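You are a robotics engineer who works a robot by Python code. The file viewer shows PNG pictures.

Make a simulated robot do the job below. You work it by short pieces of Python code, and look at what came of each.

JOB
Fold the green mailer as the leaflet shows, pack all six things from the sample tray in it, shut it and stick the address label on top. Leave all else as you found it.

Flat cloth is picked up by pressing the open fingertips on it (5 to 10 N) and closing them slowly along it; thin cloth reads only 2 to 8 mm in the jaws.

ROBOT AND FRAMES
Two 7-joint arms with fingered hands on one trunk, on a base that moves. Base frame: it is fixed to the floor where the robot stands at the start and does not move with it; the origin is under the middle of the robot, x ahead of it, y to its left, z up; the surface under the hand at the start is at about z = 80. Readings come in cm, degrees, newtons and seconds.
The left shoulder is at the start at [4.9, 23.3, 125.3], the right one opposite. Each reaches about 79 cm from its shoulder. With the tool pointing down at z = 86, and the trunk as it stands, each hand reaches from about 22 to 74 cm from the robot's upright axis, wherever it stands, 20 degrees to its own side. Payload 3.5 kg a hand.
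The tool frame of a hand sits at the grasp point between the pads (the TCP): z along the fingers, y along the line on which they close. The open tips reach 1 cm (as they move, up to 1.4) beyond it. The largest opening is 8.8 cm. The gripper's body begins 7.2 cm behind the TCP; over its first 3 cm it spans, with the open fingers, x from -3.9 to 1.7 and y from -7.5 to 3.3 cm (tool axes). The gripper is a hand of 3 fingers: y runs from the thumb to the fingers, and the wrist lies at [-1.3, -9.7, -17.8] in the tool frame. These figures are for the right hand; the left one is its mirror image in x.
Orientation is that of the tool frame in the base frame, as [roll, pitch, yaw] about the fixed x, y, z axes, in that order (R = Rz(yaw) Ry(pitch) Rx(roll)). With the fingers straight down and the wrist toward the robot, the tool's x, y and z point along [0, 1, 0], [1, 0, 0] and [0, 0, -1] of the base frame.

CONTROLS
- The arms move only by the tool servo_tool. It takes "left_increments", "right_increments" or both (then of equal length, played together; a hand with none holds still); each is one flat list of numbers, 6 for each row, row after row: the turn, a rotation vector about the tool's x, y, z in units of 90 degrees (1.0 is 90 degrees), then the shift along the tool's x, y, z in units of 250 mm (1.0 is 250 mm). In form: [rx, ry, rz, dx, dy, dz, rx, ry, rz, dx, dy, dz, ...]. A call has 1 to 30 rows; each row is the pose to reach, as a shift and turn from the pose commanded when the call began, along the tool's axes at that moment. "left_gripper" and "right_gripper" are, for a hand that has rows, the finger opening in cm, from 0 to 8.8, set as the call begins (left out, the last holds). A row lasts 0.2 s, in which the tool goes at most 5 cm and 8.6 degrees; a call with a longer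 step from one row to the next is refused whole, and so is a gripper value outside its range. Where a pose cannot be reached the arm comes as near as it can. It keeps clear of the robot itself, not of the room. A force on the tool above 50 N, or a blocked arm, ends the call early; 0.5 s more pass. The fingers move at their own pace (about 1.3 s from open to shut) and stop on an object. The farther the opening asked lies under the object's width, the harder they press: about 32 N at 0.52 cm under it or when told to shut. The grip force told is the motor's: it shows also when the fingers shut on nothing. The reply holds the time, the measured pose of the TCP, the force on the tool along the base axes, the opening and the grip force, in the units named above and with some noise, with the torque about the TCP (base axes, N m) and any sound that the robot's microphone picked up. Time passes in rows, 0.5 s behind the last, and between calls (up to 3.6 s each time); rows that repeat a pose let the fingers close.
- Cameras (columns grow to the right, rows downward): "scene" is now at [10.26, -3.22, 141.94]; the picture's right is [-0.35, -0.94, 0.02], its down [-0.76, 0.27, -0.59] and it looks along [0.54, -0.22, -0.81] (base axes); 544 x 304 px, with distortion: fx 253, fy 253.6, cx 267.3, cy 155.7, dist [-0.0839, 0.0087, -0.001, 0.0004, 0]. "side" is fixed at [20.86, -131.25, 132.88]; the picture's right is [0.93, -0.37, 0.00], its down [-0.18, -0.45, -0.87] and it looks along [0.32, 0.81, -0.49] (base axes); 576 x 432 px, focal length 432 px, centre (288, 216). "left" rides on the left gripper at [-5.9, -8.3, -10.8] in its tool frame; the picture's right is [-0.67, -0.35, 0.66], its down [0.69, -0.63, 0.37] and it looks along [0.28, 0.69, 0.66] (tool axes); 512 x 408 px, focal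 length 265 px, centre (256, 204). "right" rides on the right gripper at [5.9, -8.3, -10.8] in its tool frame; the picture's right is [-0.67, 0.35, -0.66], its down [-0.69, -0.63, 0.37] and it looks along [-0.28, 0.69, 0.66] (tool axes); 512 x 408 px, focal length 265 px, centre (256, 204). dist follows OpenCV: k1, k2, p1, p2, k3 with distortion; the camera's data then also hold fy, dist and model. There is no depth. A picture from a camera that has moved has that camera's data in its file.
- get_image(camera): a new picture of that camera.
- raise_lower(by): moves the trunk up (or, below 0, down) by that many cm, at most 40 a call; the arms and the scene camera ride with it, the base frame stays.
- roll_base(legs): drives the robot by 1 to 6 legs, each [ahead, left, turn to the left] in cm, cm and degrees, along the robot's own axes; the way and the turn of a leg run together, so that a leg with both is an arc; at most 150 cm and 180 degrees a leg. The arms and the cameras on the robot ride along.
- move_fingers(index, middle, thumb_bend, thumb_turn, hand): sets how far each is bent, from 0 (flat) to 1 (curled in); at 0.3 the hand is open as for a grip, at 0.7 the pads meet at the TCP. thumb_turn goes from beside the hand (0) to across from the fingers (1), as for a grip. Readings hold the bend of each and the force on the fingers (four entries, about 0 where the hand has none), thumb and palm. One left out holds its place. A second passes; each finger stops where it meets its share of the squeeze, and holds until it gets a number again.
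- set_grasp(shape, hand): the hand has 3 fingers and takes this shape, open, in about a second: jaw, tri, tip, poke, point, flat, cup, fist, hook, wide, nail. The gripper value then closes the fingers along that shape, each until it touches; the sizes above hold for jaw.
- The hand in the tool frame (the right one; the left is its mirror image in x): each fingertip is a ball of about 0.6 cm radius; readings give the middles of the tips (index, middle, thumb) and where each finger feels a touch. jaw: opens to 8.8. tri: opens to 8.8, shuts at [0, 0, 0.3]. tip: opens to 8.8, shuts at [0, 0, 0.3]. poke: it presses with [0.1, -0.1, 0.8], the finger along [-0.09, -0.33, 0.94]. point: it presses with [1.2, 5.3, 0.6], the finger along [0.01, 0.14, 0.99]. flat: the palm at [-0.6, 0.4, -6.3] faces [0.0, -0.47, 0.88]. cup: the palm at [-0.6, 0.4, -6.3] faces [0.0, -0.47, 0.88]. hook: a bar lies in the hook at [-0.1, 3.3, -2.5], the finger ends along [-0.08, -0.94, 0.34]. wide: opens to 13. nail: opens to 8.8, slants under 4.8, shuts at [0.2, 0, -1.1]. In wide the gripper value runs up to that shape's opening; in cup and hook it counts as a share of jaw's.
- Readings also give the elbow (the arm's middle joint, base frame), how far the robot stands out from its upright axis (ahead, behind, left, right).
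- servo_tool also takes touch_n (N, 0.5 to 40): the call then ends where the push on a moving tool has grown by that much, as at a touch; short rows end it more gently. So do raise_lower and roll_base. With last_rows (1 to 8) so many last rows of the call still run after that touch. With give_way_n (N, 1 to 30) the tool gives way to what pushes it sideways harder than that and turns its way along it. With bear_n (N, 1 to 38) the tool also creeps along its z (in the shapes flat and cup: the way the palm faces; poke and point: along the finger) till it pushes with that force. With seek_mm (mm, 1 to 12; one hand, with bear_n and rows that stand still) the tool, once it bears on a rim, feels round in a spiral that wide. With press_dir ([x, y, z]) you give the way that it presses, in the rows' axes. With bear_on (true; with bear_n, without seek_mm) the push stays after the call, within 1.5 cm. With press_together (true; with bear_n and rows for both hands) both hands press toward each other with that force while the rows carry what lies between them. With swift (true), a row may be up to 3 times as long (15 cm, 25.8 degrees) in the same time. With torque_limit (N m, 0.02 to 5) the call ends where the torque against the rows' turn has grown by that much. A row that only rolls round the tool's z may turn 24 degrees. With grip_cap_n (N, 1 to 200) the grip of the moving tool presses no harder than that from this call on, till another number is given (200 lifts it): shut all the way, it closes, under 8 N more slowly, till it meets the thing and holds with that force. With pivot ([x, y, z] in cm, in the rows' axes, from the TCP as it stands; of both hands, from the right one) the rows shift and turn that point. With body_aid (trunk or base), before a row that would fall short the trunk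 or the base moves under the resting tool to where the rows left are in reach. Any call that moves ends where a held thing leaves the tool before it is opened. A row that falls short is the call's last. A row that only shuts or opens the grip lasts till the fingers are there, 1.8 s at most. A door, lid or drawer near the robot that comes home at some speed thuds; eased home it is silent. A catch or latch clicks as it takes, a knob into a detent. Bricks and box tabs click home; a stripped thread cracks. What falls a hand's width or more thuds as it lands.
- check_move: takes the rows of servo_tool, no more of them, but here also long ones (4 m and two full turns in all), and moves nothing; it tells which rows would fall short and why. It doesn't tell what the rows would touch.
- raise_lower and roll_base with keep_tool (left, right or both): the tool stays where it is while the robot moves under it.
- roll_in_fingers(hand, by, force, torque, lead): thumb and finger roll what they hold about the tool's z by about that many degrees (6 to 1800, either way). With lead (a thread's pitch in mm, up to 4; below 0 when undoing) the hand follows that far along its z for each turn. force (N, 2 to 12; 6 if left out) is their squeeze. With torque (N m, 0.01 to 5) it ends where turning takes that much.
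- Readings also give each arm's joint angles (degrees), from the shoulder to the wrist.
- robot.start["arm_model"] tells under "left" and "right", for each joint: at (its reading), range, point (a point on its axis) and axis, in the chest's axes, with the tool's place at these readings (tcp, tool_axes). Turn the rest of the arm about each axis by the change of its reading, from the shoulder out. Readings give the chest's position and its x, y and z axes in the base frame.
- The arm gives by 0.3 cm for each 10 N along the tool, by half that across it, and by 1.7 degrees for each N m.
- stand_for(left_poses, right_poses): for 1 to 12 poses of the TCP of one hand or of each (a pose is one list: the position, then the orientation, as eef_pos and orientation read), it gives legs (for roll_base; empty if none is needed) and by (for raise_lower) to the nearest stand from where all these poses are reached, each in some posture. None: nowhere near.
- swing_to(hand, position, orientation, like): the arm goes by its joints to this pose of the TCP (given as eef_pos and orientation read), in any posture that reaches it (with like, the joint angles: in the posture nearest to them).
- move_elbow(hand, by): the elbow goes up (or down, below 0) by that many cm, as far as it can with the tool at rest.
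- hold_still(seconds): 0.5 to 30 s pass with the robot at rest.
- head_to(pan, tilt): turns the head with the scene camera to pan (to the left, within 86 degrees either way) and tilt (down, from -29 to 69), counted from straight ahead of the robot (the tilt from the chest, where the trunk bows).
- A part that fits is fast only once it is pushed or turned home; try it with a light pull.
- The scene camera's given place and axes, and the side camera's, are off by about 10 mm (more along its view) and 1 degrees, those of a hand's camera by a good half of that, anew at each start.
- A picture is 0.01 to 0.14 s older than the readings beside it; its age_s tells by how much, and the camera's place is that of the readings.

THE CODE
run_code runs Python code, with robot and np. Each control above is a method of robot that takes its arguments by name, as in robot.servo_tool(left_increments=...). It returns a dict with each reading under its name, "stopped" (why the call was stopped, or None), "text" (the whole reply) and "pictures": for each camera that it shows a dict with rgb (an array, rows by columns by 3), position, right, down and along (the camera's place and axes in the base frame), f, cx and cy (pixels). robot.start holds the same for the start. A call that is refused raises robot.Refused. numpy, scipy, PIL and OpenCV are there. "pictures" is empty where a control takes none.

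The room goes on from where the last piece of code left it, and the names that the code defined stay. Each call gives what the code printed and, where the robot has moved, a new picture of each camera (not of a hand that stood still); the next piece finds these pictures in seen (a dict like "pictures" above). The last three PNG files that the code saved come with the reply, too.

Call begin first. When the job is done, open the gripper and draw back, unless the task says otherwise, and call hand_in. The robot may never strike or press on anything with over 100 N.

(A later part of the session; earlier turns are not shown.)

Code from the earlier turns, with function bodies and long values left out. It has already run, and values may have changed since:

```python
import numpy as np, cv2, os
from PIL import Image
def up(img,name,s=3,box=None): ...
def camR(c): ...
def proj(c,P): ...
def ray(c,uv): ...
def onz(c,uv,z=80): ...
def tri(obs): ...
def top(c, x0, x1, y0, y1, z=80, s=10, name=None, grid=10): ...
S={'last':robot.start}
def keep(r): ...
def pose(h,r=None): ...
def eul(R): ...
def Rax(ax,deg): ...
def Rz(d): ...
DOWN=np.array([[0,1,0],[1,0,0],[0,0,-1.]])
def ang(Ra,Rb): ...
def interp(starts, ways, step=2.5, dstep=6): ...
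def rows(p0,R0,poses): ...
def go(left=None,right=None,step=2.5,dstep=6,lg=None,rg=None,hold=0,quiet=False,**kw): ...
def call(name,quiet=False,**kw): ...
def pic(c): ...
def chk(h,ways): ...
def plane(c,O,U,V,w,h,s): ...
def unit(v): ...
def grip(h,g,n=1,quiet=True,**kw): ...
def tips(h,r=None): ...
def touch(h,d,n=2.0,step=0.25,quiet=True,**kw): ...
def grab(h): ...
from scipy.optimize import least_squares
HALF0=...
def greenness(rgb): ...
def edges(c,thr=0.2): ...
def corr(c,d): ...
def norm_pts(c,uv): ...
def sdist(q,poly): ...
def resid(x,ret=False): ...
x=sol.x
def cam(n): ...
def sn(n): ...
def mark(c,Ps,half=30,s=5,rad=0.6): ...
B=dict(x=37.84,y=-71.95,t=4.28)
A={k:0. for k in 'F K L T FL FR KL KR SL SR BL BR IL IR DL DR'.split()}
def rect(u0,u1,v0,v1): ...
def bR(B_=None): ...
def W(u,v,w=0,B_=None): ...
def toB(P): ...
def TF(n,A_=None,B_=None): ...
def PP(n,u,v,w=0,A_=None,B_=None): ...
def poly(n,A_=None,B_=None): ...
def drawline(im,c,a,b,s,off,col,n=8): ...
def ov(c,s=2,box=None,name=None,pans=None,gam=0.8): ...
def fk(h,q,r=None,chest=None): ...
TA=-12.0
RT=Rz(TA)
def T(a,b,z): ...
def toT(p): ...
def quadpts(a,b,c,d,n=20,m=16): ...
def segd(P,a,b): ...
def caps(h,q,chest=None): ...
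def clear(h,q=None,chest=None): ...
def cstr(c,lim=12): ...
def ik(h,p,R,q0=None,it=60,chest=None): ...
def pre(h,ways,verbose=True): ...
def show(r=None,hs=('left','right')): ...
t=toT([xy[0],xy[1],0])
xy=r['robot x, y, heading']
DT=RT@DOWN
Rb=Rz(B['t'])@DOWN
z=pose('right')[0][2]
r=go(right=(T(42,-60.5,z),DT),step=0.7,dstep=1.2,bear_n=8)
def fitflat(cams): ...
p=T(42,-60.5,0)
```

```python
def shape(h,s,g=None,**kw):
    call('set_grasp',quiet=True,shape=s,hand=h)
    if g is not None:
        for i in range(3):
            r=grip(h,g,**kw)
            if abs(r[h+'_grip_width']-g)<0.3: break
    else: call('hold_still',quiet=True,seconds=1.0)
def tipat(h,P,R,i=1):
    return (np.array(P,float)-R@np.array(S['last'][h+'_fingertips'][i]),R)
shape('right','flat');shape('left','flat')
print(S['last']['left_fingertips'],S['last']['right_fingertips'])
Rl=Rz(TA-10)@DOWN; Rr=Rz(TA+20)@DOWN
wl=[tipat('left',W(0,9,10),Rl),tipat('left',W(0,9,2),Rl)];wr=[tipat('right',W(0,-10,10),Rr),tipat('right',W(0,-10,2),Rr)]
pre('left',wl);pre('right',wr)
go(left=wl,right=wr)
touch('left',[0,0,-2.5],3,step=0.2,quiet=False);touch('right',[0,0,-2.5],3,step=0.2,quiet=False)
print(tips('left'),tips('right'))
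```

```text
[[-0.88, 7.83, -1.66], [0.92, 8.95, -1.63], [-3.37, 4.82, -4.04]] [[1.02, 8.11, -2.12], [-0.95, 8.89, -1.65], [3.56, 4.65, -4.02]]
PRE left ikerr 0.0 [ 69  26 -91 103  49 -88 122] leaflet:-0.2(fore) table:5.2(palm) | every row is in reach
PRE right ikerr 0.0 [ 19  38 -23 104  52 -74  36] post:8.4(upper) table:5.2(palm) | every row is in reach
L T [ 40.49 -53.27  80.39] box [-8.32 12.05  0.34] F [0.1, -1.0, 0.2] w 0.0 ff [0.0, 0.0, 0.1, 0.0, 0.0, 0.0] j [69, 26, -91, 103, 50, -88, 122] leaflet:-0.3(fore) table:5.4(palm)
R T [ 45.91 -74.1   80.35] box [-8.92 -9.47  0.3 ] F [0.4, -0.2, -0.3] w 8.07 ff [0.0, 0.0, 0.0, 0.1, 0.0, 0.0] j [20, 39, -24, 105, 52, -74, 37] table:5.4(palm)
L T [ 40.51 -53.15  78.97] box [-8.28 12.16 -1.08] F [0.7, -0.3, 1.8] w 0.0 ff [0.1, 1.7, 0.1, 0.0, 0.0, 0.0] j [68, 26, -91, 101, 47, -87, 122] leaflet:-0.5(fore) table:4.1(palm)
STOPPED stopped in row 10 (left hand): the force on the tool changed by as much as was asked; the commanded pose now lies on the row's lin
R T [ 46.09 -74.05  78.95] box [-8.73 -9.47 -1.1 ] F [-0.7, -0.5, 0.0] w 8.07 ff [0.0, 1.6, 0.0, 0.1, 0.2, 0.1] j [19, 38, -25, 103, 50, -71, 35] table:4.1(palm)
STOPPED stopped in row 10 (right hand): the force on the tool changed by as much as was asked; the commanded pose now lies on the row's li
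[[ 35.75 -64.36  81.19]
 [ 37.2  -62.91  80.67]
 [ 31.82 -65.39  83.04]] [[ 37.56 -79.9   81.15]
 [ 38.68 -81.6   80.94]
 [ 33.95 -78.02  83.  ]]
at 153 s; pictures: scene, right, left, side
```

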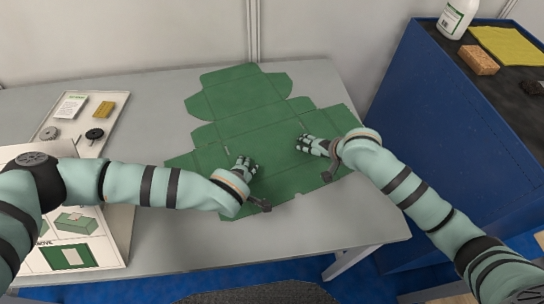

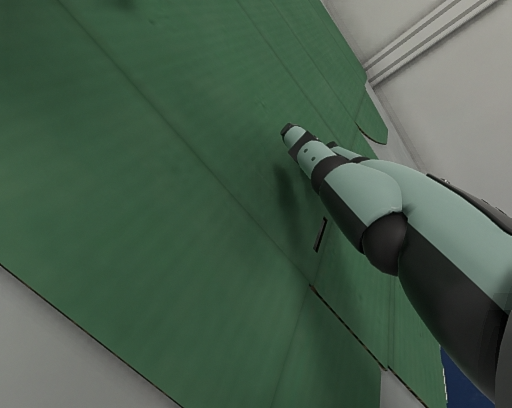

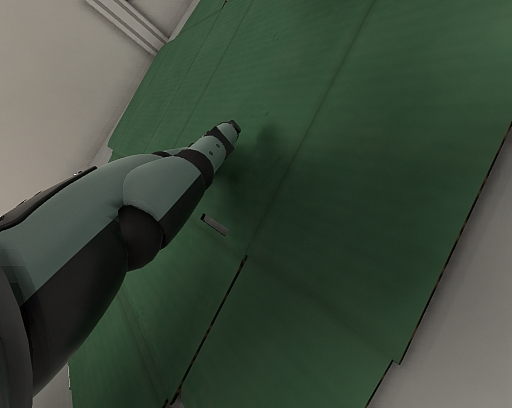

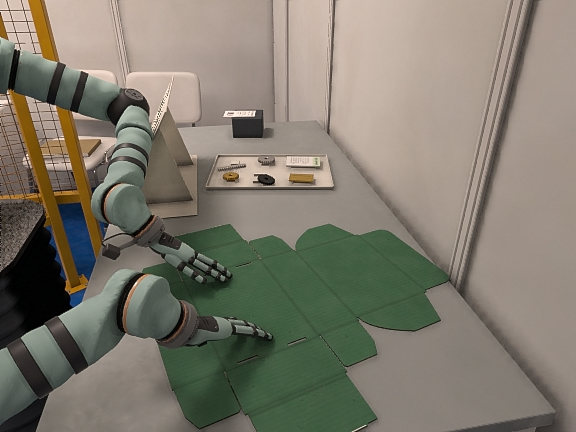

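```python
def caps(h,q,chest=None):
    pts,p,R,ax=fk(h,q,chest=chest); s=1 if h=='right' else -1; tf=lambda x,y,z:p+R@np.array([s*x,y,z])
    return [('upper',pts[1],pts[3],5.3),('fore',pts[3],pts[4],4.8),('fore2',pts[4],pts[5],4.5),('wrist',pts[5],tf(-1.3,-6.6,-13.6),4.9),('flange',tf(-1.3,-6.6,-13.6),tf(-1.3,-5.8,-12.5),4.2),('cam',tf(5.9,-8.6,-11.2),tf(5.9,-8.6,-11.2),2.6),('palm',tf(-.3,-3,-9.5),tf(-.2,3,-6.8),2.1)]
_go=go
class Unsafe(Exception): pass
def predict(ways,q0=None):
    path=interp({h:pose(h) for h in ways},ways,3,8); q={h:None for h in ways}; res={h:({},0) for h in ways}; mutual=99
    N=len(next(iter(path.values())))
    for i in range(N):
        C={h:caps(h,S['last'][h+'_joint angles']) for h in ('left','right') if h not in ways}
        for h in ways:
            q[h],e=ik(h,*path[h][i],q[h]); w,em=res[h]
            for k,v in clear(h,q[h]).items():
                if k not in w or v<w[k]: w[k]=v
            res[h]=(w,max(em,e)); C[h]=caps(h,q[h])
        for k,a,b,r in C['left']:
            P=np.linspace(a,b,5)
            for k2,a2,b2,r2 in C['right']: mutual=min(mutual,segd(P,a2,b2).min()-r-r2)
    return res,q,mutual
def go(left=None,right=None,margin=2.0,dry=False,**kw):
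    ways={}
    for h,w in (('left',left),('right',right)):
        if w is None: continue
        if isinstance(w,tuple): w=[w]
        ww=[];Rc=pose(h)[1]
        for p,R in w:
            R=Rc if R is None else R; Rc=R; ww.append((np.array(p,float),R))
        ways[h]=ww
    n=max(len(w) for w in ways.values())
    for h in ways: ways[h]=ways[h]+[ways[h][-1]]*(n-len(ways[h]))
    res,q,mut=predict(ways); bad=[]
    for h in ways:
        w,em=res[h]; now=clear(h)
        if dry: print('DRY',h,'ikerr %.1f'%em,q[h].astype(int),cstr(w),'mutual %.1f'%mut)
        for k,v in w.items():
            if v[0]<min(margin if k!='table' else 0.5,now[k][0]-0.3): bad.append((h,k,v))
        if em>1.0: bad.append((h,'ik',em,q[h].astype(int)))
    if mut<1: bad.append(('mutual',mut))
    if dry: return bad
    if bad: raise Unsafe(str(bad))
    return _go(left=ways.get('left'),right=ways.get('right'),**kw)
show()
def carry(h,B2,fr=1.0,dz=0):
    p,R=pose(h); q=toB(p); Bi={k:B[k]+(B2[k]-B[k])*fr for k in('x','y','t')}
    return (W(*q,B_=Bi)+[0,0,dz],R)
p=T(42,-61,0);B2=dict(x=p[0],y=p[1],t=TA)
print(go(left=carry('left',B2),right=carry('right',B2),dry=True))
```

```text
L T [ 40.58 -53.21  78.96] box [-8.22 12.09 -1.09] F [1.1, -0.4, 1.8] w 0.0 ff [0.0, 1.8, 0.1, 0.1, 0.1, 0.1] j [68, 26, -91, 101, 47, -87, 122] leaflet:0.4(fore) table:4.1(palm)
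R T [ 46.09 -74.05  78.95] box [-8.73 -9.47 -1.1 ] F [-0.7, -0.5, 0.0] w 8.07 ff [0.0, 1.6, 0.0, 0.1, 0.2, 0.1] j [19, 38, -25, 103, 50, -71, 35] table:4.1(palm)
STOPPED stopped in row 10 (right hand): the force on the tool changed by as much as was asked; the commanded pose now lies on the row's li
DRY left ikerr 0.0 [ 62  32 -94 117  43 -97 131] leaflet:0.3(fore) table:3.8(palm) mutual 9.2
DRY right ikerr 0.0 [  0  37 -27 126  37 -77  46] table:3.8(palm) mutual 9.2
[]
at 153 s; pictures: none, as the robot has not moved
```

```python
def nullscan(h,p=None,R=None,q0=None):
    if p is None: p,R=pose(h)
    q0=np.array(S['last'][h+'_joint angles'] if q0 is None else q0,float); out=[]
    for sg in(-1,1):
        q=q0.copy(); prev=None
        for i in range(8):
            pts,tp,tR,ax=fk(h,q); J=np.vstack([np.cross(ax,tp-pts).T/25,ax.T]); n=np.linalg.svd(J)[2][-1]
            if prev is None:
                if (fk(h,q+n)[0][3][2]-pts[3][2])*sg<0: n=-n
            elif n@prev<0: n=-n
            prev=n; q,e=ik(h,p,R,q+n*12); out.append((sg*(i+1),toT(fk(h,q)[0][3]),q.astype(int),cstr(clear(h,q)),e))
    for o in sorted(out,key=lambda o:o[0]): print(*o[:4],'%.1f'%o[4])
print(toT(S['last']['left_elbow']));nullscan('left')
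```

```text
[ 30.91 -23.54 106.71]
-8 [ 13.05 -28.85  90.36] [ 22   3 -41  99  18 -95  68] leaflet:7.9(fore) table:3.8(palm) 0.0
-7 [ 15.32 -26.89  91.29] [ 27   8 -46  99  23 -96  75] leaflet:5.9(fore) table:3.8(palm) 0.0
-6 [ 17.69 -25.21  92.61] [ 31  12 -52  99  28 -97  83] leaflet:4.2(fore) table:3.8(palm) 0.0
-5 [ 20.11 -23.86  94.29] [ 37  16 -58 100  32 -96  90] leaflet:2.8(fore) table:3.8(palm) 0.0
-4 [ 22.5  -22.89  96.31] [ 42  19 -64 100  36 -96  97] leaflet:1.7(fore) table:3.8(palm) 0.0
-3 [ 24.82 -22.33  98.62] [ 48  22 -70 100  39 -94 103] leaflet:0.8(fore) table:3.8(palm) 0.0
-2 [ 26.98 -22.22 101.15] [ 54  24 -77 100  42 -92 110] leaflet:0.3(fore) table:3.8(palm) 0.0
-1 [ 28.93 -22.56 103.84] [ 61  25 -84 100  44 -89 116] leaflet:0.2(fore) table:3.8(palm) 0.0
1 [ 32.   -24.56 109.39] [ 74  25 -98 100  48 -83 127] leaflet:0.9(fore) table:3.8(palm) 0.0
2 [ 33.06 -26.19 112.16] [  81   23 -105  100   50  -79  133] leaflet:1.9(fore) table:3.8(palm) 0.0
3 [ 33.74 -28.19 114.82] [  87   21 -112  100   50  -74  138] leaflet:3.9(fore) table:3.8(palm) 0.0
4 [ 34.03 -30.53 117.3 ] [  93   18 -119  100   51  -69  144] leaflet:6.5(fore) table:3.8(palm) 0.0
5 [ 33.9  -33.12 119.53] [  99   14 -125   99   51  -64  150] leaflet:9.3(fore) table:3.8(palm) 0.0
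6 [ 33.35 -35.9  121.42] [ 104    9 -131   99   50  -59  156] table:3.8(palm) 0.0
7 [ 32.43 -38.74 122.94] [ 109    5 -136   99   49  -54  162] table:3.8(palm) 0.0
8 [ 31.17 -41.55 124.03] [ 113    0 -141   99   48  -49  169] table:3.8(palm) 0.0
at 153 s; pictures: none, as the robot has not moved
```

```python
call('move_elbow',hand='left',by=9)
r=keep(robot.servo_tool(left_increments=[0.]*6*6,right_increments=[0.]*6*6,bear_n=5,press_dir=[0,0,1])); show()
r=go(left=carry('left',B2),right=carry('right',B2),step=0.6,bear_n=5,press_dir=[0,0,1])
B.update(B2)
go(left=(pose('left')[0]+[0,0,3],None),right=(pose('right')[0]+[0,0,3],None),quiet=True)
fitflat([cam('side'),cam('scene')])
```

```text
L T [ 40.55 -53.19  79.  ] box [-8.25 12.11 -1.05] F [-0.3, -0.1, 2.8] w 0.0 ff [0.1, 2.4, 0.1, 0.0, 0.0, 0.1] j [90, 20, -115, 101, 51, -73, 142] leaflet:5.2(fore) table:4.2(palm)
R T [ 46.02 -73.96  78.95] box [-8.77 -9.36 -1.1 ] F [-0.8, 0.6, 2.9] w 8.07 ff [0.0, 2.5, 0.0, 0.0, 0.1, 0.1] j [19, 38, -25, 103, 50, -71, 35] table:4.1(palm)
L T [ 40.53 -53.15  78.76] box [-8.26 12.16 -1.29] F [-0.58, 0.05, 2.52] w 0.0 ff [0.1, 2.5, 0.0, 0.1, 0.1, 0.0] j [89, 20, -115, 100, 50, -73, 141] leaflet:5.0(fore) table:3.8(palm)
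R T [ 45.99 -74.14  78.91] box [-8.86 -9.53 -1.14] F [-0.09, 0.01, 4.06] w 8.07 ff [0.0, 4.3, 0.1, 0.0, 0.0, 0.0] j [19, 38, -25, 103, 50, -70, 35] table:4.0(palm)
L T [ 33.77 -49.12  78.85] box [-13.62  17.9   -1.2 ] F [0.2, -1.2, 5.9] w 0.0 ff [0.0, 5.4, 0.1, 0.1, 0.0, 0.0] j [85, 25, -117, 117, 46, -88, 153] leaflet:3.1(fore) table:4.0(palm)
R T [ 33.22 -70.37  78.83] box [-20.07  -2.35  -1.22] F [2.1, -1.5, 5.3] w 8.07 ff [0.0, 5.5, 0.0, 0.1, 0.0, 0.0] j [0, 37, -27, 127, 36, -78, 46] table:4.0(palm)
B [ 51.5  -55.84  80.05] -9.368438274670726 2.4268909075625205
at 162 s; pictures: scene, right, left, side
```

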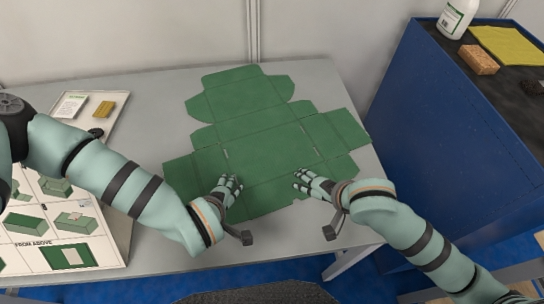

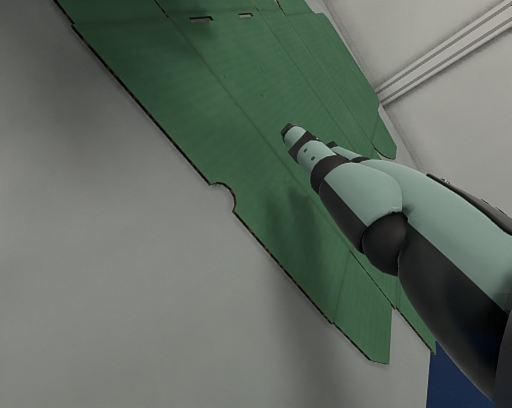

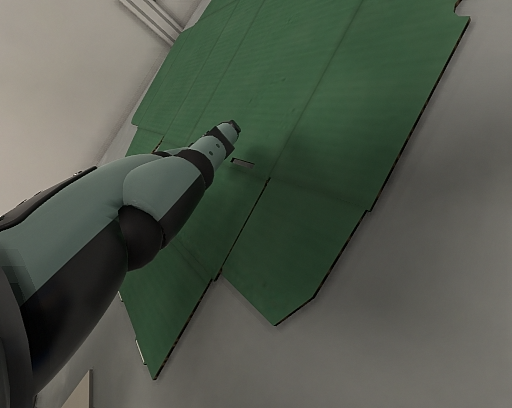

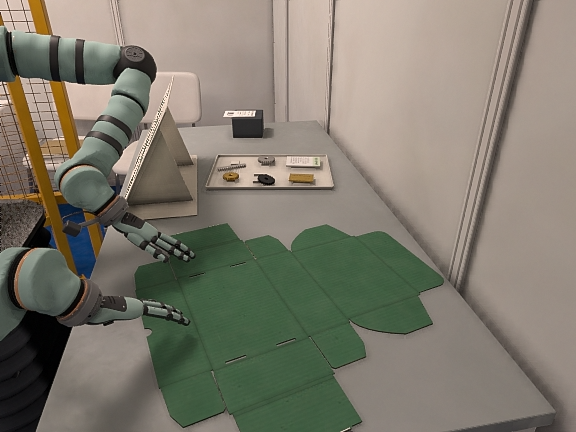

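```python
def HR(yaw=0,tilt=0,roll=0,t=None):
    return Rz((B['t'] if t is None else t)+yaw)@Rax([1,0,0],roll)@DOWN@Rax([1,0,0],tilt)
B.update(x=36.2,y=-71.9,t=2)
fitflat([cam('side'),cam('scene'),cam('left'),cam('right')])
go(left=(W(-6,12,12),HR(-30,20)),right=(W(-17,-6,10),HR(0,0)))
shape('left','jaw',0);shape('right','nail',3.5)
print(S['last']['right_fingertips'],S['last']['right_bend'])
r=call('move_fingers',quiet=True,hand='right',index=0.95);call('hold_still',quiet=True,seconds=1)
print(S['last']['right_fingertips'],S['last']['right_bend'],S['last']['left_fingertips'])
def handview(h,cn='side',s=30,y0=-8,z0=-9,w=16,hh=12,x=0):
    c=cam(cn); p,R=pose(h); im=plane(c,p+R@np.array([x,y0,z0]),R[:,1],R[:,2],w,hh,s); im=(255*(im/255.)**0.6).astype(np.uint8)
    for gy in range(-10,12,2):
        for gz in range(-14,4,2): cv2.drawMarker(im,(int((gy-y0)*s),int((gz-z0)*s)),(255,0,0),cv2.MARKER_CROSS,9 if gy==0 and gz==0 else 3,1)
    return im
Image.fromarray(handview('right',s=50)).save('a.png')
```

```text
B [ 50.36 -62.13  80.05] 14.593342821136918 0.08732701044525826
L T [ 41.73 -52.    92.12] box [-5.79 11.98 12.07] F [-0.3, 0.4, -0.1] w 0.0 ff [0.0, 0.0, 0.0, 0.0, 0.0, 0.1] j [103, 33, -102, 101, 96, -66, 97] 
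R T [ 35.37 -72.23  89.98] box [-17.05  -6.     9.93] F [0.5, -0.2, 0.5] w 8.07 ff [0.0, 0.1, 0.0, 0.1, 0.0, 0.1] j [11, 39, -17, 138, 61, -108, 65] 
[[0.09, 2.34, -0.93], [-0.83, -0.29, -4.07], [0.11, -2.32, -1.24]] [0.64, 0.93, 0.43, 1.0]
[[0.41, -0.98, -4.13], [-0.83, -0.29, -4.07], [0.14, -2.44, -1.24]] [0.95, 0.93, 0.43, 1.0] [[-0.5, -0.32, 0.16], [0.84, 0.15, 0.29], [0.11, 0.09, 0.08]]
at 173 s; pictures: scene, right, left, side, a.png
```

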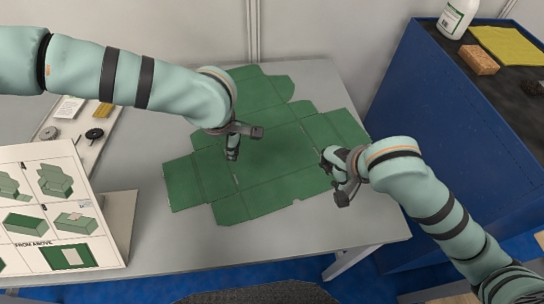

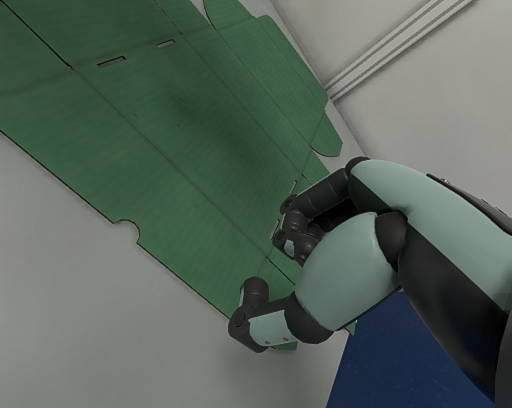

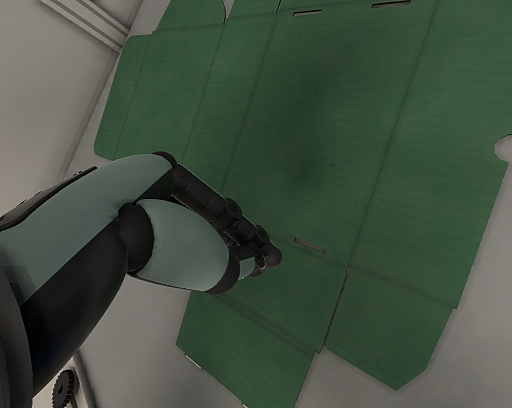

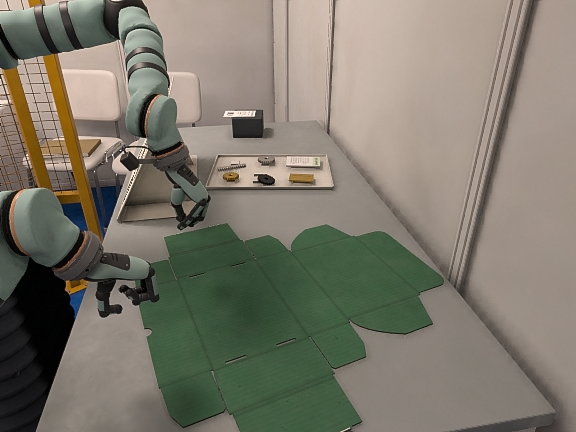

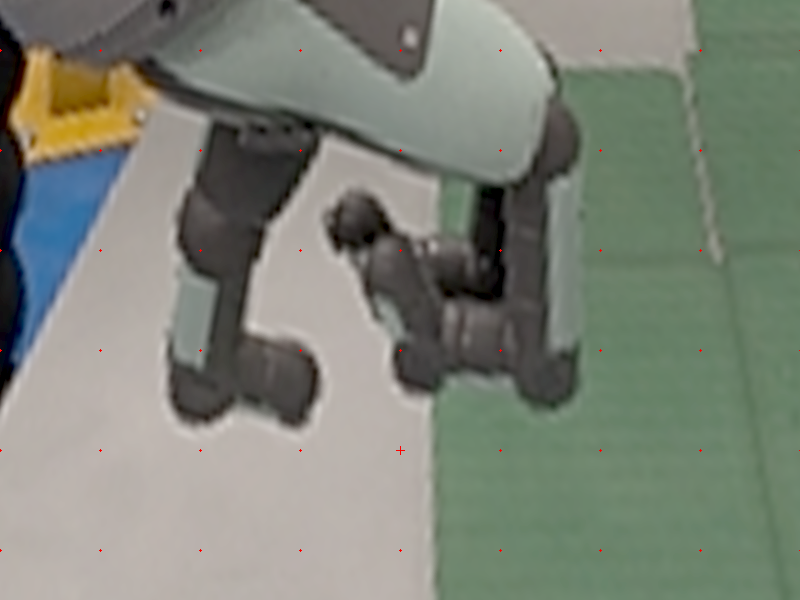

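```python
def bear(h,n,rows_=5,quiet=True,**kw):
    r=keep(robot.servo_tool(**{h+'_increments':[0.]*6*rows_},bear_n=n,**kw))
    if not quiet: show(r,(h,))
    return r
def pin(h,P,R,n=8,above=True):
    if above: go(**{h:[(P+[0,0,6],R),(P+[0,0,1.8],R)]},quiet=True)
    touch(h,[0,0,-2.5],3,step=0.2)
    R=pose(h)[1]
    return bear(h,n,8,quiet=False,bear_on=True,press_dir=[float(a) for a in R.T@[0,0,-1]])
pin('left',W(-1,7,0),HR(-30,25),8)
Rr=HR(0,4)
go(right=[tipat('right',W(-18,-4,3),Rr,2),tipat('right',W(-18,-4,1.4),Rr,2)],quiet=True)
touch('right',[0,0,-1.5],2.5,step=0.15,quiet=False); print(toB(tips('right')))
p,R=pose('right')
r=go(right=(p+bR()@[2.2,0,0],R),step=0.15,bear_n=2.5); print(toB(tips('right')))
def zoom(c,P,half=40,s=8,name=None,gam=0.65,pans=()):
    u=proj(c,np.array(P,float)[None])[0].astype(int); return ov(c,s,(u[0]-half,u[1]-half,u[0]+half,u[1]+half),name,pans=pans,gam=gam)
Image.fromarray(np.hstack([zoom(cam('side'),tips('right')[2],40,7),zoom(cam('right'),tips('right')[2],70,4)])).save('a.png')
```

```text
L T [ 47.62 -55.73  81.03] box [-1.04  6.89  0.98] F [1.1, -0.23, 6.48] w 0.0 ff [0.1, 0.2, 0.0, 0.0, 0.0, 0.0] j [88, 14, -100, 63, 101, -64, 73] leaflet:5.8(upper) table:4.1(palm)
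R T [ 36.26 -69.98  79.38] box [-15.62  -4.05  -0.67] F [-0.7, -0.5, -0.1] w 1.74 ff [0.0, 0.1, 0.0, 0.0, 0.4, 0.0] j [8, 34, -28, 122, 43, -90, 55] table:4.2(palm)
STOPPED stopped in row 8 (right hand): the force on the tool changed by as much as was asked; the commanded pose now lies on the row's lin
[[-16.8   -4.62   3.67]
 [-14.64  -5.38   3.25]
 [-17.77  -4.72   0.74]]
R T [ 38.33 -69.71  79.48] box [-13.55  -4.31  -0.57] F [-6.7, -3.8, 4.7] w 1.89 ff [0.1, 0.0, 0.0, 0.0, 9.5, 0.1] j [12, 32, -28, 118, 44, -90, 54] table:4.4(palm)
[[-14.62  -4.8    3.78]
 [-12.64  -5.54   3.34]
 [-15.83  -5.05   0.67]]
at 185 s; pictures: scene, right, left, side, a.png
```

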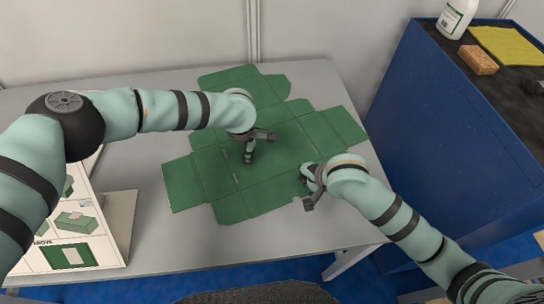

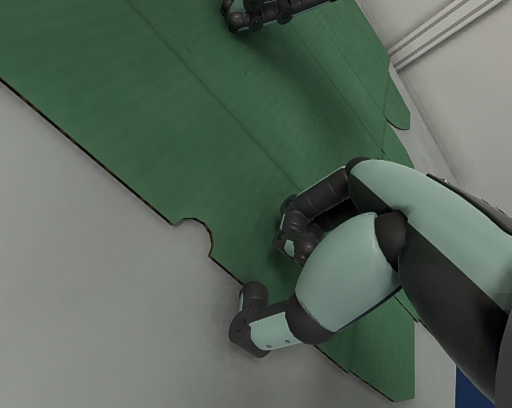

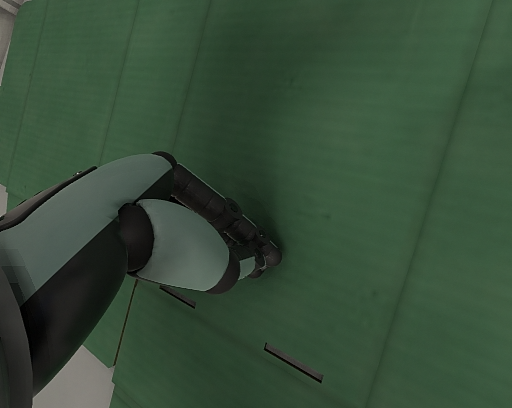

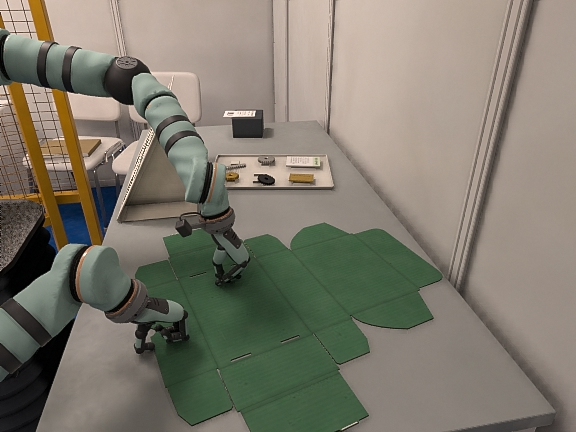

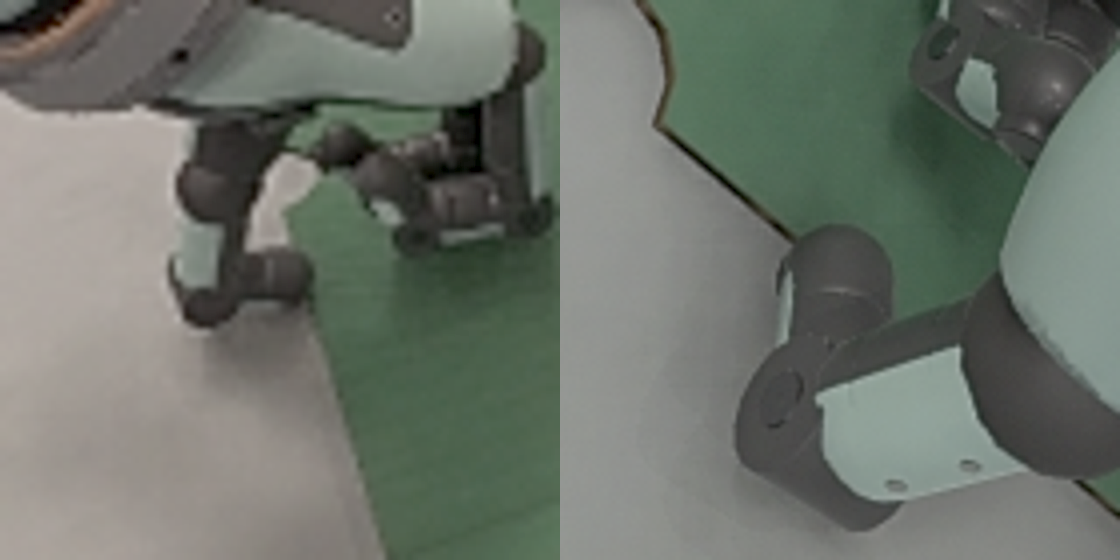

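```python
p,R=pose('right')
r=go(right=(p+bR()@[0.1,0,0.6],R),step=0.1); print(toB(tips('right')))
i1=np.hstack([zoom(cam('side'),tips('right')[2],40,7),zoom(cam('right'),tips('right')[2],70,4)])
Image.fromarray(i1).save('a.png')
```

```text
R T [ 38.49 -69.61  80.05] box [-13.37  -4.25   0.  ] F [-3.7, -2.1, -0.4] w 1.93 ff [0.0, 0.0, 0.1, 0.0, 3.6, 0.0] j [12, 32, -27, 119, 45, -91, 55] table:4.7(palm)
[[-14.45  -4.73   4.37]
 [-12.49  -5.48   3.89]
 [-15.66  -4.98   1.22]]
at 187 s; pictures: scene, right, side, a.png
```

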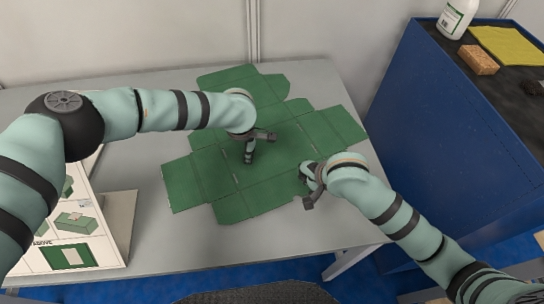

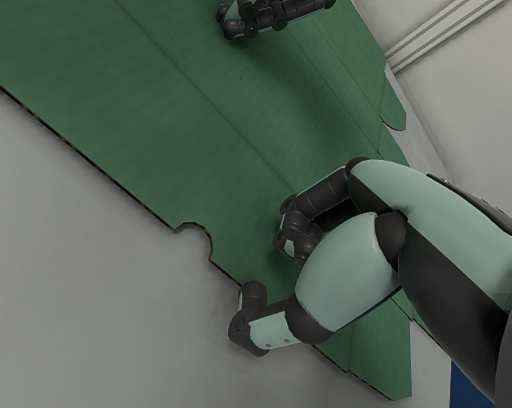

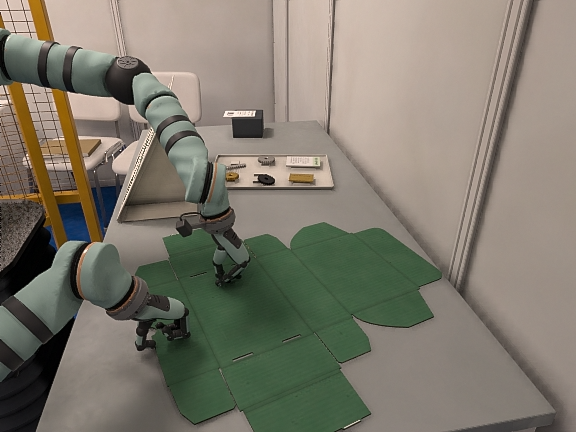

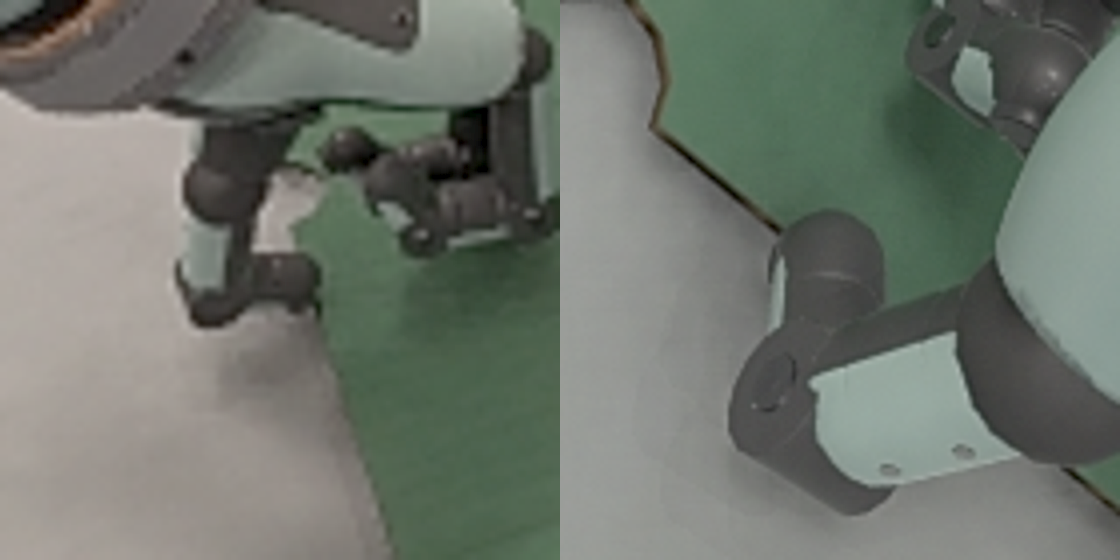

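```python
fitflat([cam('side'),cam('scene')])
print(toB(tips('right')))
p,R=pose('right')
def arcd(t0,t1,r): 
    t0,t1=np.radians([t0,t1]); return np.array([r*(np.cos(t0)-np.cos(t1)),0,r*(np.sin(t1)-np.sin(t0))])
r=go(right=[(p+bR()@(arcd(4,t,7.95)+[0.1,0,0]),R) for t in range(6,31,2)],step=0.3,hold=3); print(toB(tips('right')))
A['F']=30
i1=np.hstack([zoom(cam('side'),tips('right')[2],80,4,pans=['F','FR','FL','base']),zoom(cam('right'),tips('right')[2],80,4)])
Image.fromarray(i1).save('a.png')
```

```text
B [ 51.03 -61.73  80.05] 16.65649992022163 0.05644711108791986
[[-15.69  -5.19   4.51]
 [-12.64  -5.53   3.73]
 [-16.4   -5.23   1.22]]
R T [ 39.7  -69.17  83.41] box [-12.99  -3.88   3.36] F [0.14, -0.16, -0.22] w 1.82 ff [0.1, 0.0, 0.1, 0.1, 0.1, 0.0] j [16, 32, -25, 121, 51, -99, 58] 
[[-14.31  -5.     8.13]
 [-11.46  -5.37   6.8 ]
 [-15.02  -4.97   4.65]]
at 190 s; pictures: scene, right, side, a.png
```

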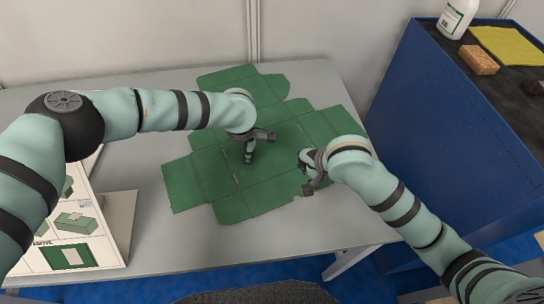

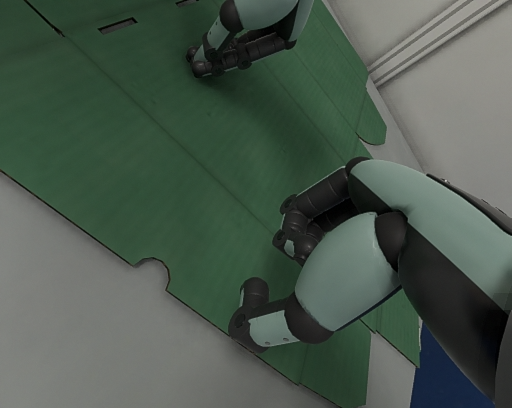

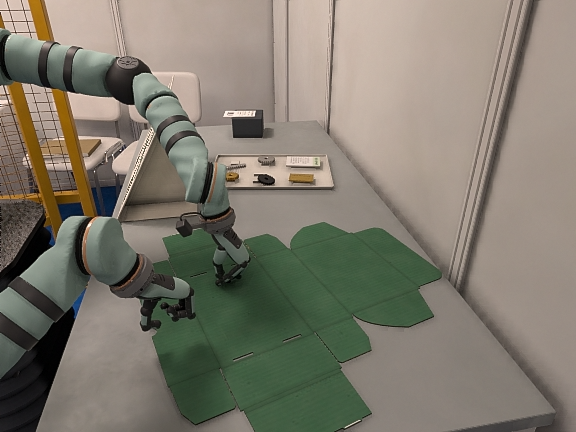

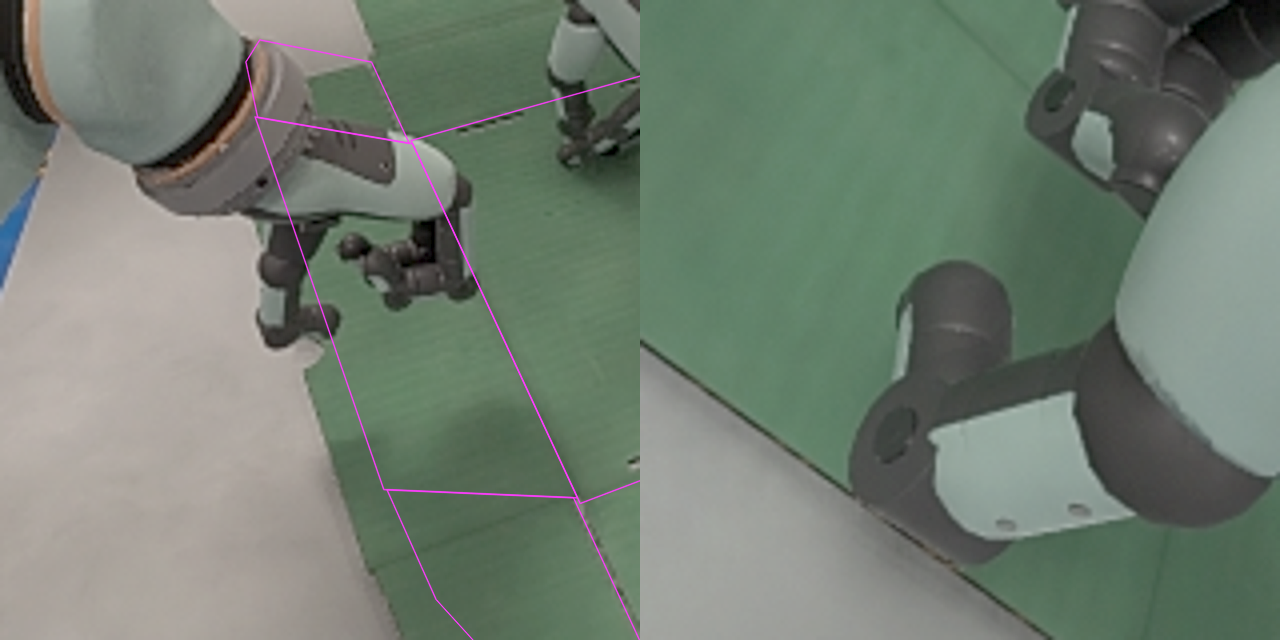

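```python
A['F']=0
go(left=(pose('left')[0]+[0,0,5],None),right=(pose('right')[0]+[0,0,3],None),quiet=True)
shape('left','poke');shape('right','poke')
fitflat([cam('side'),cam('scene')])
p=T(40,-61,0);B2=dict(x=p[0],y=p[1],t=TA)
Rl=HR(-25,10,t=TA);Rr=HR(10,0,t=TA)
wl=[(W(17.6,16.5,5),Rl),(W(17.6,16.5,.8),Rl),(W(16.3,16.5,.8,B2),Rl)]
wr=[(W(9.8,-22,5),Rr),(W(9.8,-22,.8),Rr),(W(8.6,-22,.8,B2),Rr)]
print(go(left=wl,right=wr,dry=True))
q,e=ik('left',*wl[1]);nullscan('left',*wl[1],q)
```

```text
B [ 51.07 -61.74  80.05] 16.838059456227587 0.05595742681725436
DRY left ikerr 0.0 [ 81  30 -96  65  85 -44  50] leaflet:-2.4(fore) table:5.0(palm) mutual 7.8
DRY right ikerr 0.0 [ 18  40 -13  97  55 -72  32] table:5.7(palm) mutual 7.8
[('left', 'leaflet', (-2.39767023532938, 'fore'))]
-8 [ 30.35 -30.5  105.4 ] [ 64   7 -13  29  46 -68   7] leaflet:0.7(fore) table:5.0(palm) 0.0
-7 [ 30.59 -29.83 105.75] [ 65   9 -22  30  53 -66   9] leaflet:-0.0(fore) table:5.0(palm) 0.0
-6 [ 30.85 -29.24 106.21] [ 66  12 -31  30  61 -64  11] leaflet:-0.6(fore) table:5.0(palm) 0.0
-5 [ 31.14 -28.73 106.77] [ 67  14 -40  30  68 -62  12] leaflet:-1.0(fore) table:5.0(palm) 0.0
-4 [ 31.44 -28.32 107.41] [ 69  15 -49  30  75 -59  13] leaflet:-1.5(fore) table:5.0(palm) 0.0
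-3 [ 31.74 -28.03 108.11] [ 70  17 -58  30  82 -57  14] leaflet:-1.8(fore) table:5.0(palm) 0.0
-2 [ 32.04 -27.86 108.85] [ 72  18 -67  30  89 -54  14] leaflet:-1.9(fore) table:5.0(palm) 0.0
-1 [ 32.32 -27.82 109.61] [ 74  19 -75  30  96 -51  14] leaflet:-2.0(fore) table:5.0(palm) 0.0
1 [ 32.81 -28.12 111.08] [ 79  19 -92  30 111 -45  12] leaflet:-1.1(fore) table:5.0(palm) 0.0
2 [ 33.01 -28.42 111.74] [  81   19 -100   30  119  -42   11] leaflet:-0.4(fore) table:5.0(palm) 0.0
3 [ 33.17 -28.81 112.34] [  83   18 -108   30  128  -40    8] leaflet:0.3(fore) table:5.0(palm) 0.0
4 [ 33.29 -29.26 112.85] [  85   17 -116   30  136  -38    6] leaflet:1.0(fore) table:5.0(palm) 0.0
5 [ 33.37 -29.74 113.29] [  86   16 -123   30  145  -36    3] leaflet:1.7(fore) table:5.0(palm) 0.0
6 [ 33.42 -30.26 113.65] [  87   15 -130   30  154  -35    0] leaflet:2.3(fore) table:5.0(palm) 0.0
7 [ 33.45 -30.78 113.93] [  89   14 -136   30  163  -34   -3] leaflet:2.9(fore) table:5.0(palm) 0.0
8 [ 33.44 -30.81 113.94] [  89   14 -137   30  163  -34   -3] leaflet:3.0(fore) table:5.0(palm) 0.0
at 196 s; pictures: scene, right, left, side
```

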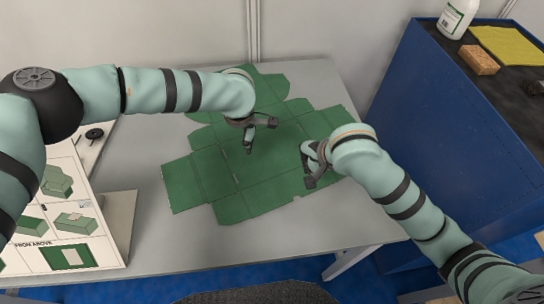

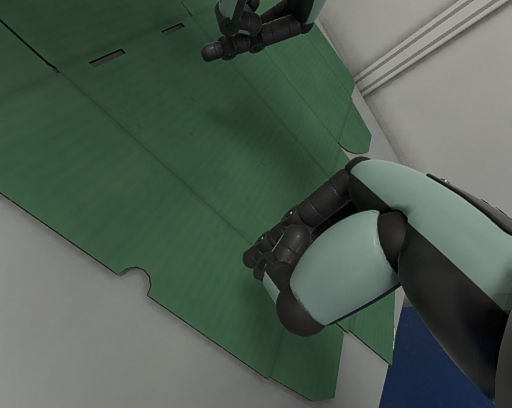

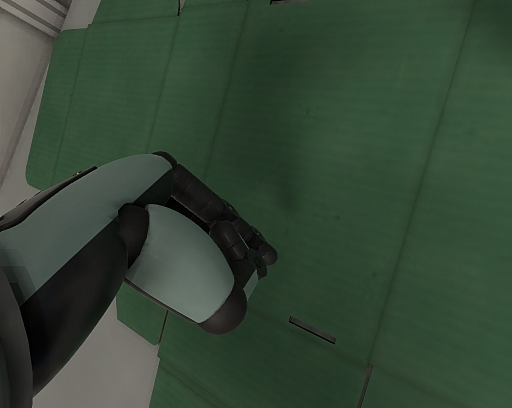

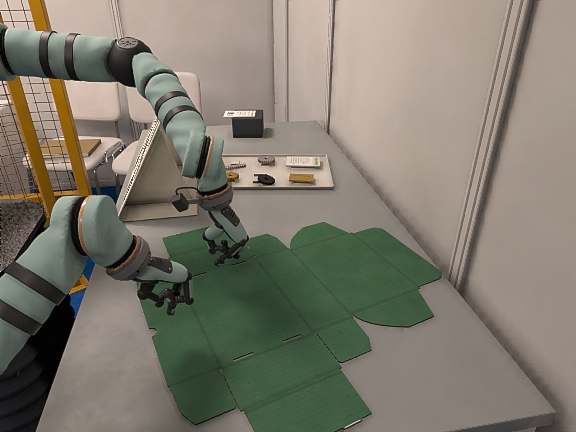

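```python
go(left=(T(36,-46,98),HR(-20,15,t=TA)),quiet=True)
Rr=HR(5,-5,t=TA)
go(right=[(W(9.9,-21.8,6),Rr),(W(9.9,-21.8,2),Rr)],quiet=True)
touch('right',[0,0,-2.5],2.5,step=0.2,quiet=False);print(toB(tips('right'))[0])
p,R=pose('right')
go(right=(p+T(-11,-0.5,0),R),step=0.7,bear_n=1.5,press_dir=[0,0,1])
B['t']-=14;B['x']-=4
fitflat([cam('side'),cam('scene')]);print(toB(tips('right'))[0])
```

```text
R T [ 67.1  -79.78  80.89] box [ 10.12 -21.91   0.84] F [0.0, 0.0, 2.2] w 0.01 ff [1.5, 0.0, 0.1, 0.1, 0.0, 0.1] j [52, 26, -20, 43, 48, -50, 17] table:6.2(palm)
STOPPED stopped in row 9 (right hand): the force on the tool changed by as much as was asked; the commanded pose now lies on the row's lin
[ 12.91 -22.55   0.92]
R T [ 56.06 -80.26  80.77] box [ -0.59 -19.17   0.72] F [0.8, -0.3, 3.0] w 0.01 ff [2.2, 0.0, 0.1, 0.0, 0.0, 0.0] j [28, 33, -17, 84, 44, -66, 36] table:6.0(palm)
B [ 46.38 -59.35  80.05] 3.7671420349708384 0.060884019687857796
[  4.17 -18.74  -0.11]
at 208 s; pictures: scene, right, left, side
```

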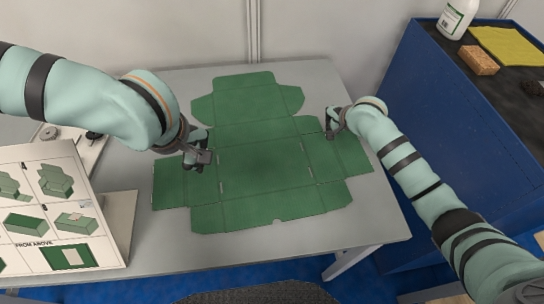

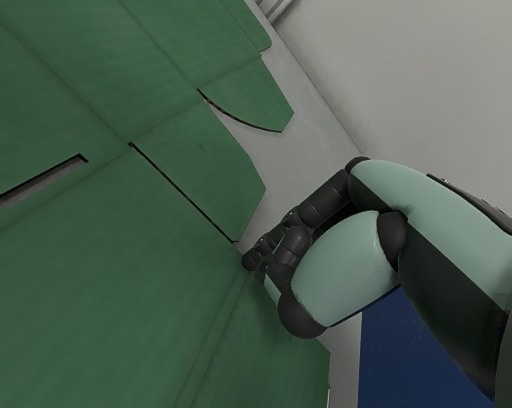

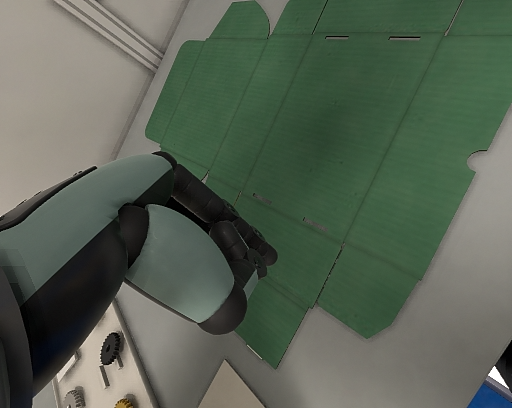

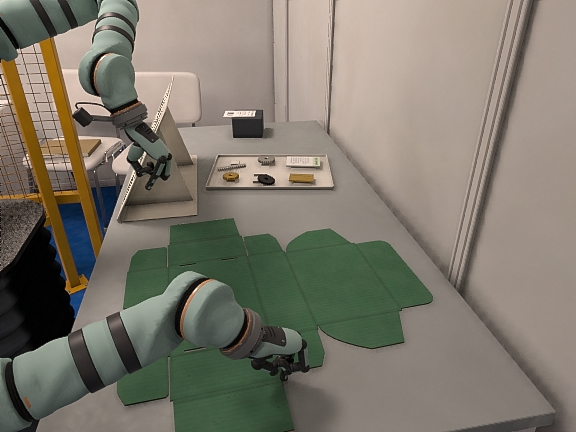

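```python
def toB(P): return (np.array(P,float)-W(0,0,0))@bR()
print(toB(tips('right'))[0])
p=T(36,-62,0);B2=dict(x=p[0],y=p[1],t=TA)
for yaw in(-20,0,20,35):
  for tilt in (-15,10):
    Rl=HR(yaw,tilt,t=TA)
    wl=[(W(17.6,16.5,6),Rl),(W(17.6,16.5,.8),Rl),(W(16.3,16.5,.8,B2),Rl)]
    print(yaw,tilt,end=' ');go(left=wl,dry=True)
```

```text
[  7.98 -21.37   0.55]
-20 -15 DRY left ikerr 0.0 [ 64  39 -86  92  21 -53 100] leaflet:-4.1(fore2) table:6.2(palm) mutual 23.4
-20 10 DRY left ikerr 0.0 [  85   32 -104   78   74  -45   74] leaflet:-1.3(fore) table:5.0(palm) mutual 21.2
0 -15 DRY left ikerr 0.0 [ 74  32 -98  91  34 -76 131] leaflet:-3.6(fore) table:6.2(palm) mutual 19.0
0 10 DRY left ikerr 0.0 [  87   29 -107   78   74  -55  102] leaflet:0.2(fore) table:5.0(palm) mutual 18.6
20 -15 DRY left ikerr 0.0 [  83   22 -107   84   56  -92  154] leaflet:0.9(fore) table:6.2(palm) mutual 15.2
20 10 DRY left ikerr 0.0 [  90   25 -110   75   82  -65  123] leaflet:1.9(fore) table:5.0(palm) mutual 16.8
35 -15 DRY left ikerr 0.0 [  87   14 -112   75   74  -97  165] leaflet:4.5(fore) table:6.2(palm) mutual 13.2
35 10 DRY left ikerr 0.0 [  91   21 -112   71   90  -71  137] leaflet:3.5(fore) table:5.0(palm) mutual 16.4
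at 208 s; pictures: none, as the robot has not moved
```

```python
Rl=HR(35,12,t=TA)
go(left=[(W(17.9,16.5,7),Rl),(W(17.9,16.5,2),Rl)])
touch('left',[0,0,-2.5],2.5,step=0.2,quiet=False);print(toB(tips('left'))[0])
p,R=pose('left');pr,Rr=pose('right')
go(left=(p+T(-1.6,-0.6,0),R),right=(pr+T(-2.5,-0.6,0),Rr),step=0.5,bear_n=1.5,press_dir=[0,0,1])
print(toB(tips('left'))[0],toB(tips('right'))[0])
call('roll_base',legs=[[-10,0,0]])
p=T(36,-60,0);B.update(x=p[0],y=p[1],t=TA)
fitflat([cam('side'),cam('scene')]);print(toB(tips('left'))[0],toB(tips('right'))[0])
```

```text
L T [ 63.29 -41.87  81.99] box [18.02 16.33  1.94] F [-0.1, 0.1, -1.0] w 0.0 ff [0.1, 0.0, 0.1, 0.0, 0.0, 0.1] j [82, 5, -97, 14, 101, -68, 89] leaflet:6.0(fore) table:6.2(palm)
!! fell short
L T [ 63.19 -41.85  81.08] box [17.92 16.36  1.03] F [0.4, 0.1, 0.5] w 0.0 ff [0.0, 0.0, 0.1, 0.0, 0.0, 0.0] j [81, 1, -91, 5, 97, -67, 83] leaflet:7.4(fore) table:5.5(palm)
  >> left hand out of reach, approached as far as the arm can: row 5 (row 5: the arm is stretched; short by 0.3 cm and 0.0 degrees)
[17.94 16.2   0.83]
L T [ 62.83 -41.94  81.03] box [17.56 16.29  0.98] F [-0.2, 0.5, -0.2] w 0.0 ff [0.0, 0.0, 0.0, 0.0, 0.0, 0.1] j [81, 0, -91, 2, 97, -67, 81] leaflet:8.0(fore) table:5.3(palm)
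R T [ 55.27 -80.43  80.91] box [  7.48 -21.62   0.86] F [-0.4, 1.1, 5.3] w 0.01 ff [4.1, 0.0, 0.1, 0.0, 0.1, 0.0] j [27, 34, -16, 87, 44, -67, 36] table:6.1(palm)
  >> left hand out of reach, approached as far as the arm can: row 2 (row 2: joint 4 at its end (1 is at the shoulder); short by 0.2 cm and 0.0 degrees)
[17.58 16.13  0.78] [  7.15 -21.38   0.75]
L T [ 52.66 -41.93  81.03] box [ 7.4  16.97  0.98] F [-0.5, -0.1, 3.0] w 0.0 ff [3.1, 0.1, 0.0, 0.0, 0.0, 0.0] j [81, 0, -91, 1, 97, -67, 81] table:5.5(palm)
R T [ 45.25 -80.56  80.84] box [ -2.53 -21.1    0.79] F [-2.5, 0.6, 5.3] w 0.01 ff [5.1, 0.0, 0.1, 0.0, 0.0, 0.0] j [27, 34, -16, 87, 44, -67, 36] table:6.3(palm)
B [ 39.1  -58.46  80.05] -4.649003439122648 0.06088573981301916
[12.2  17.4   0.85] [  7.87 -21.33   0.59]
at 216 s; pictures: scene, right, left, side
```

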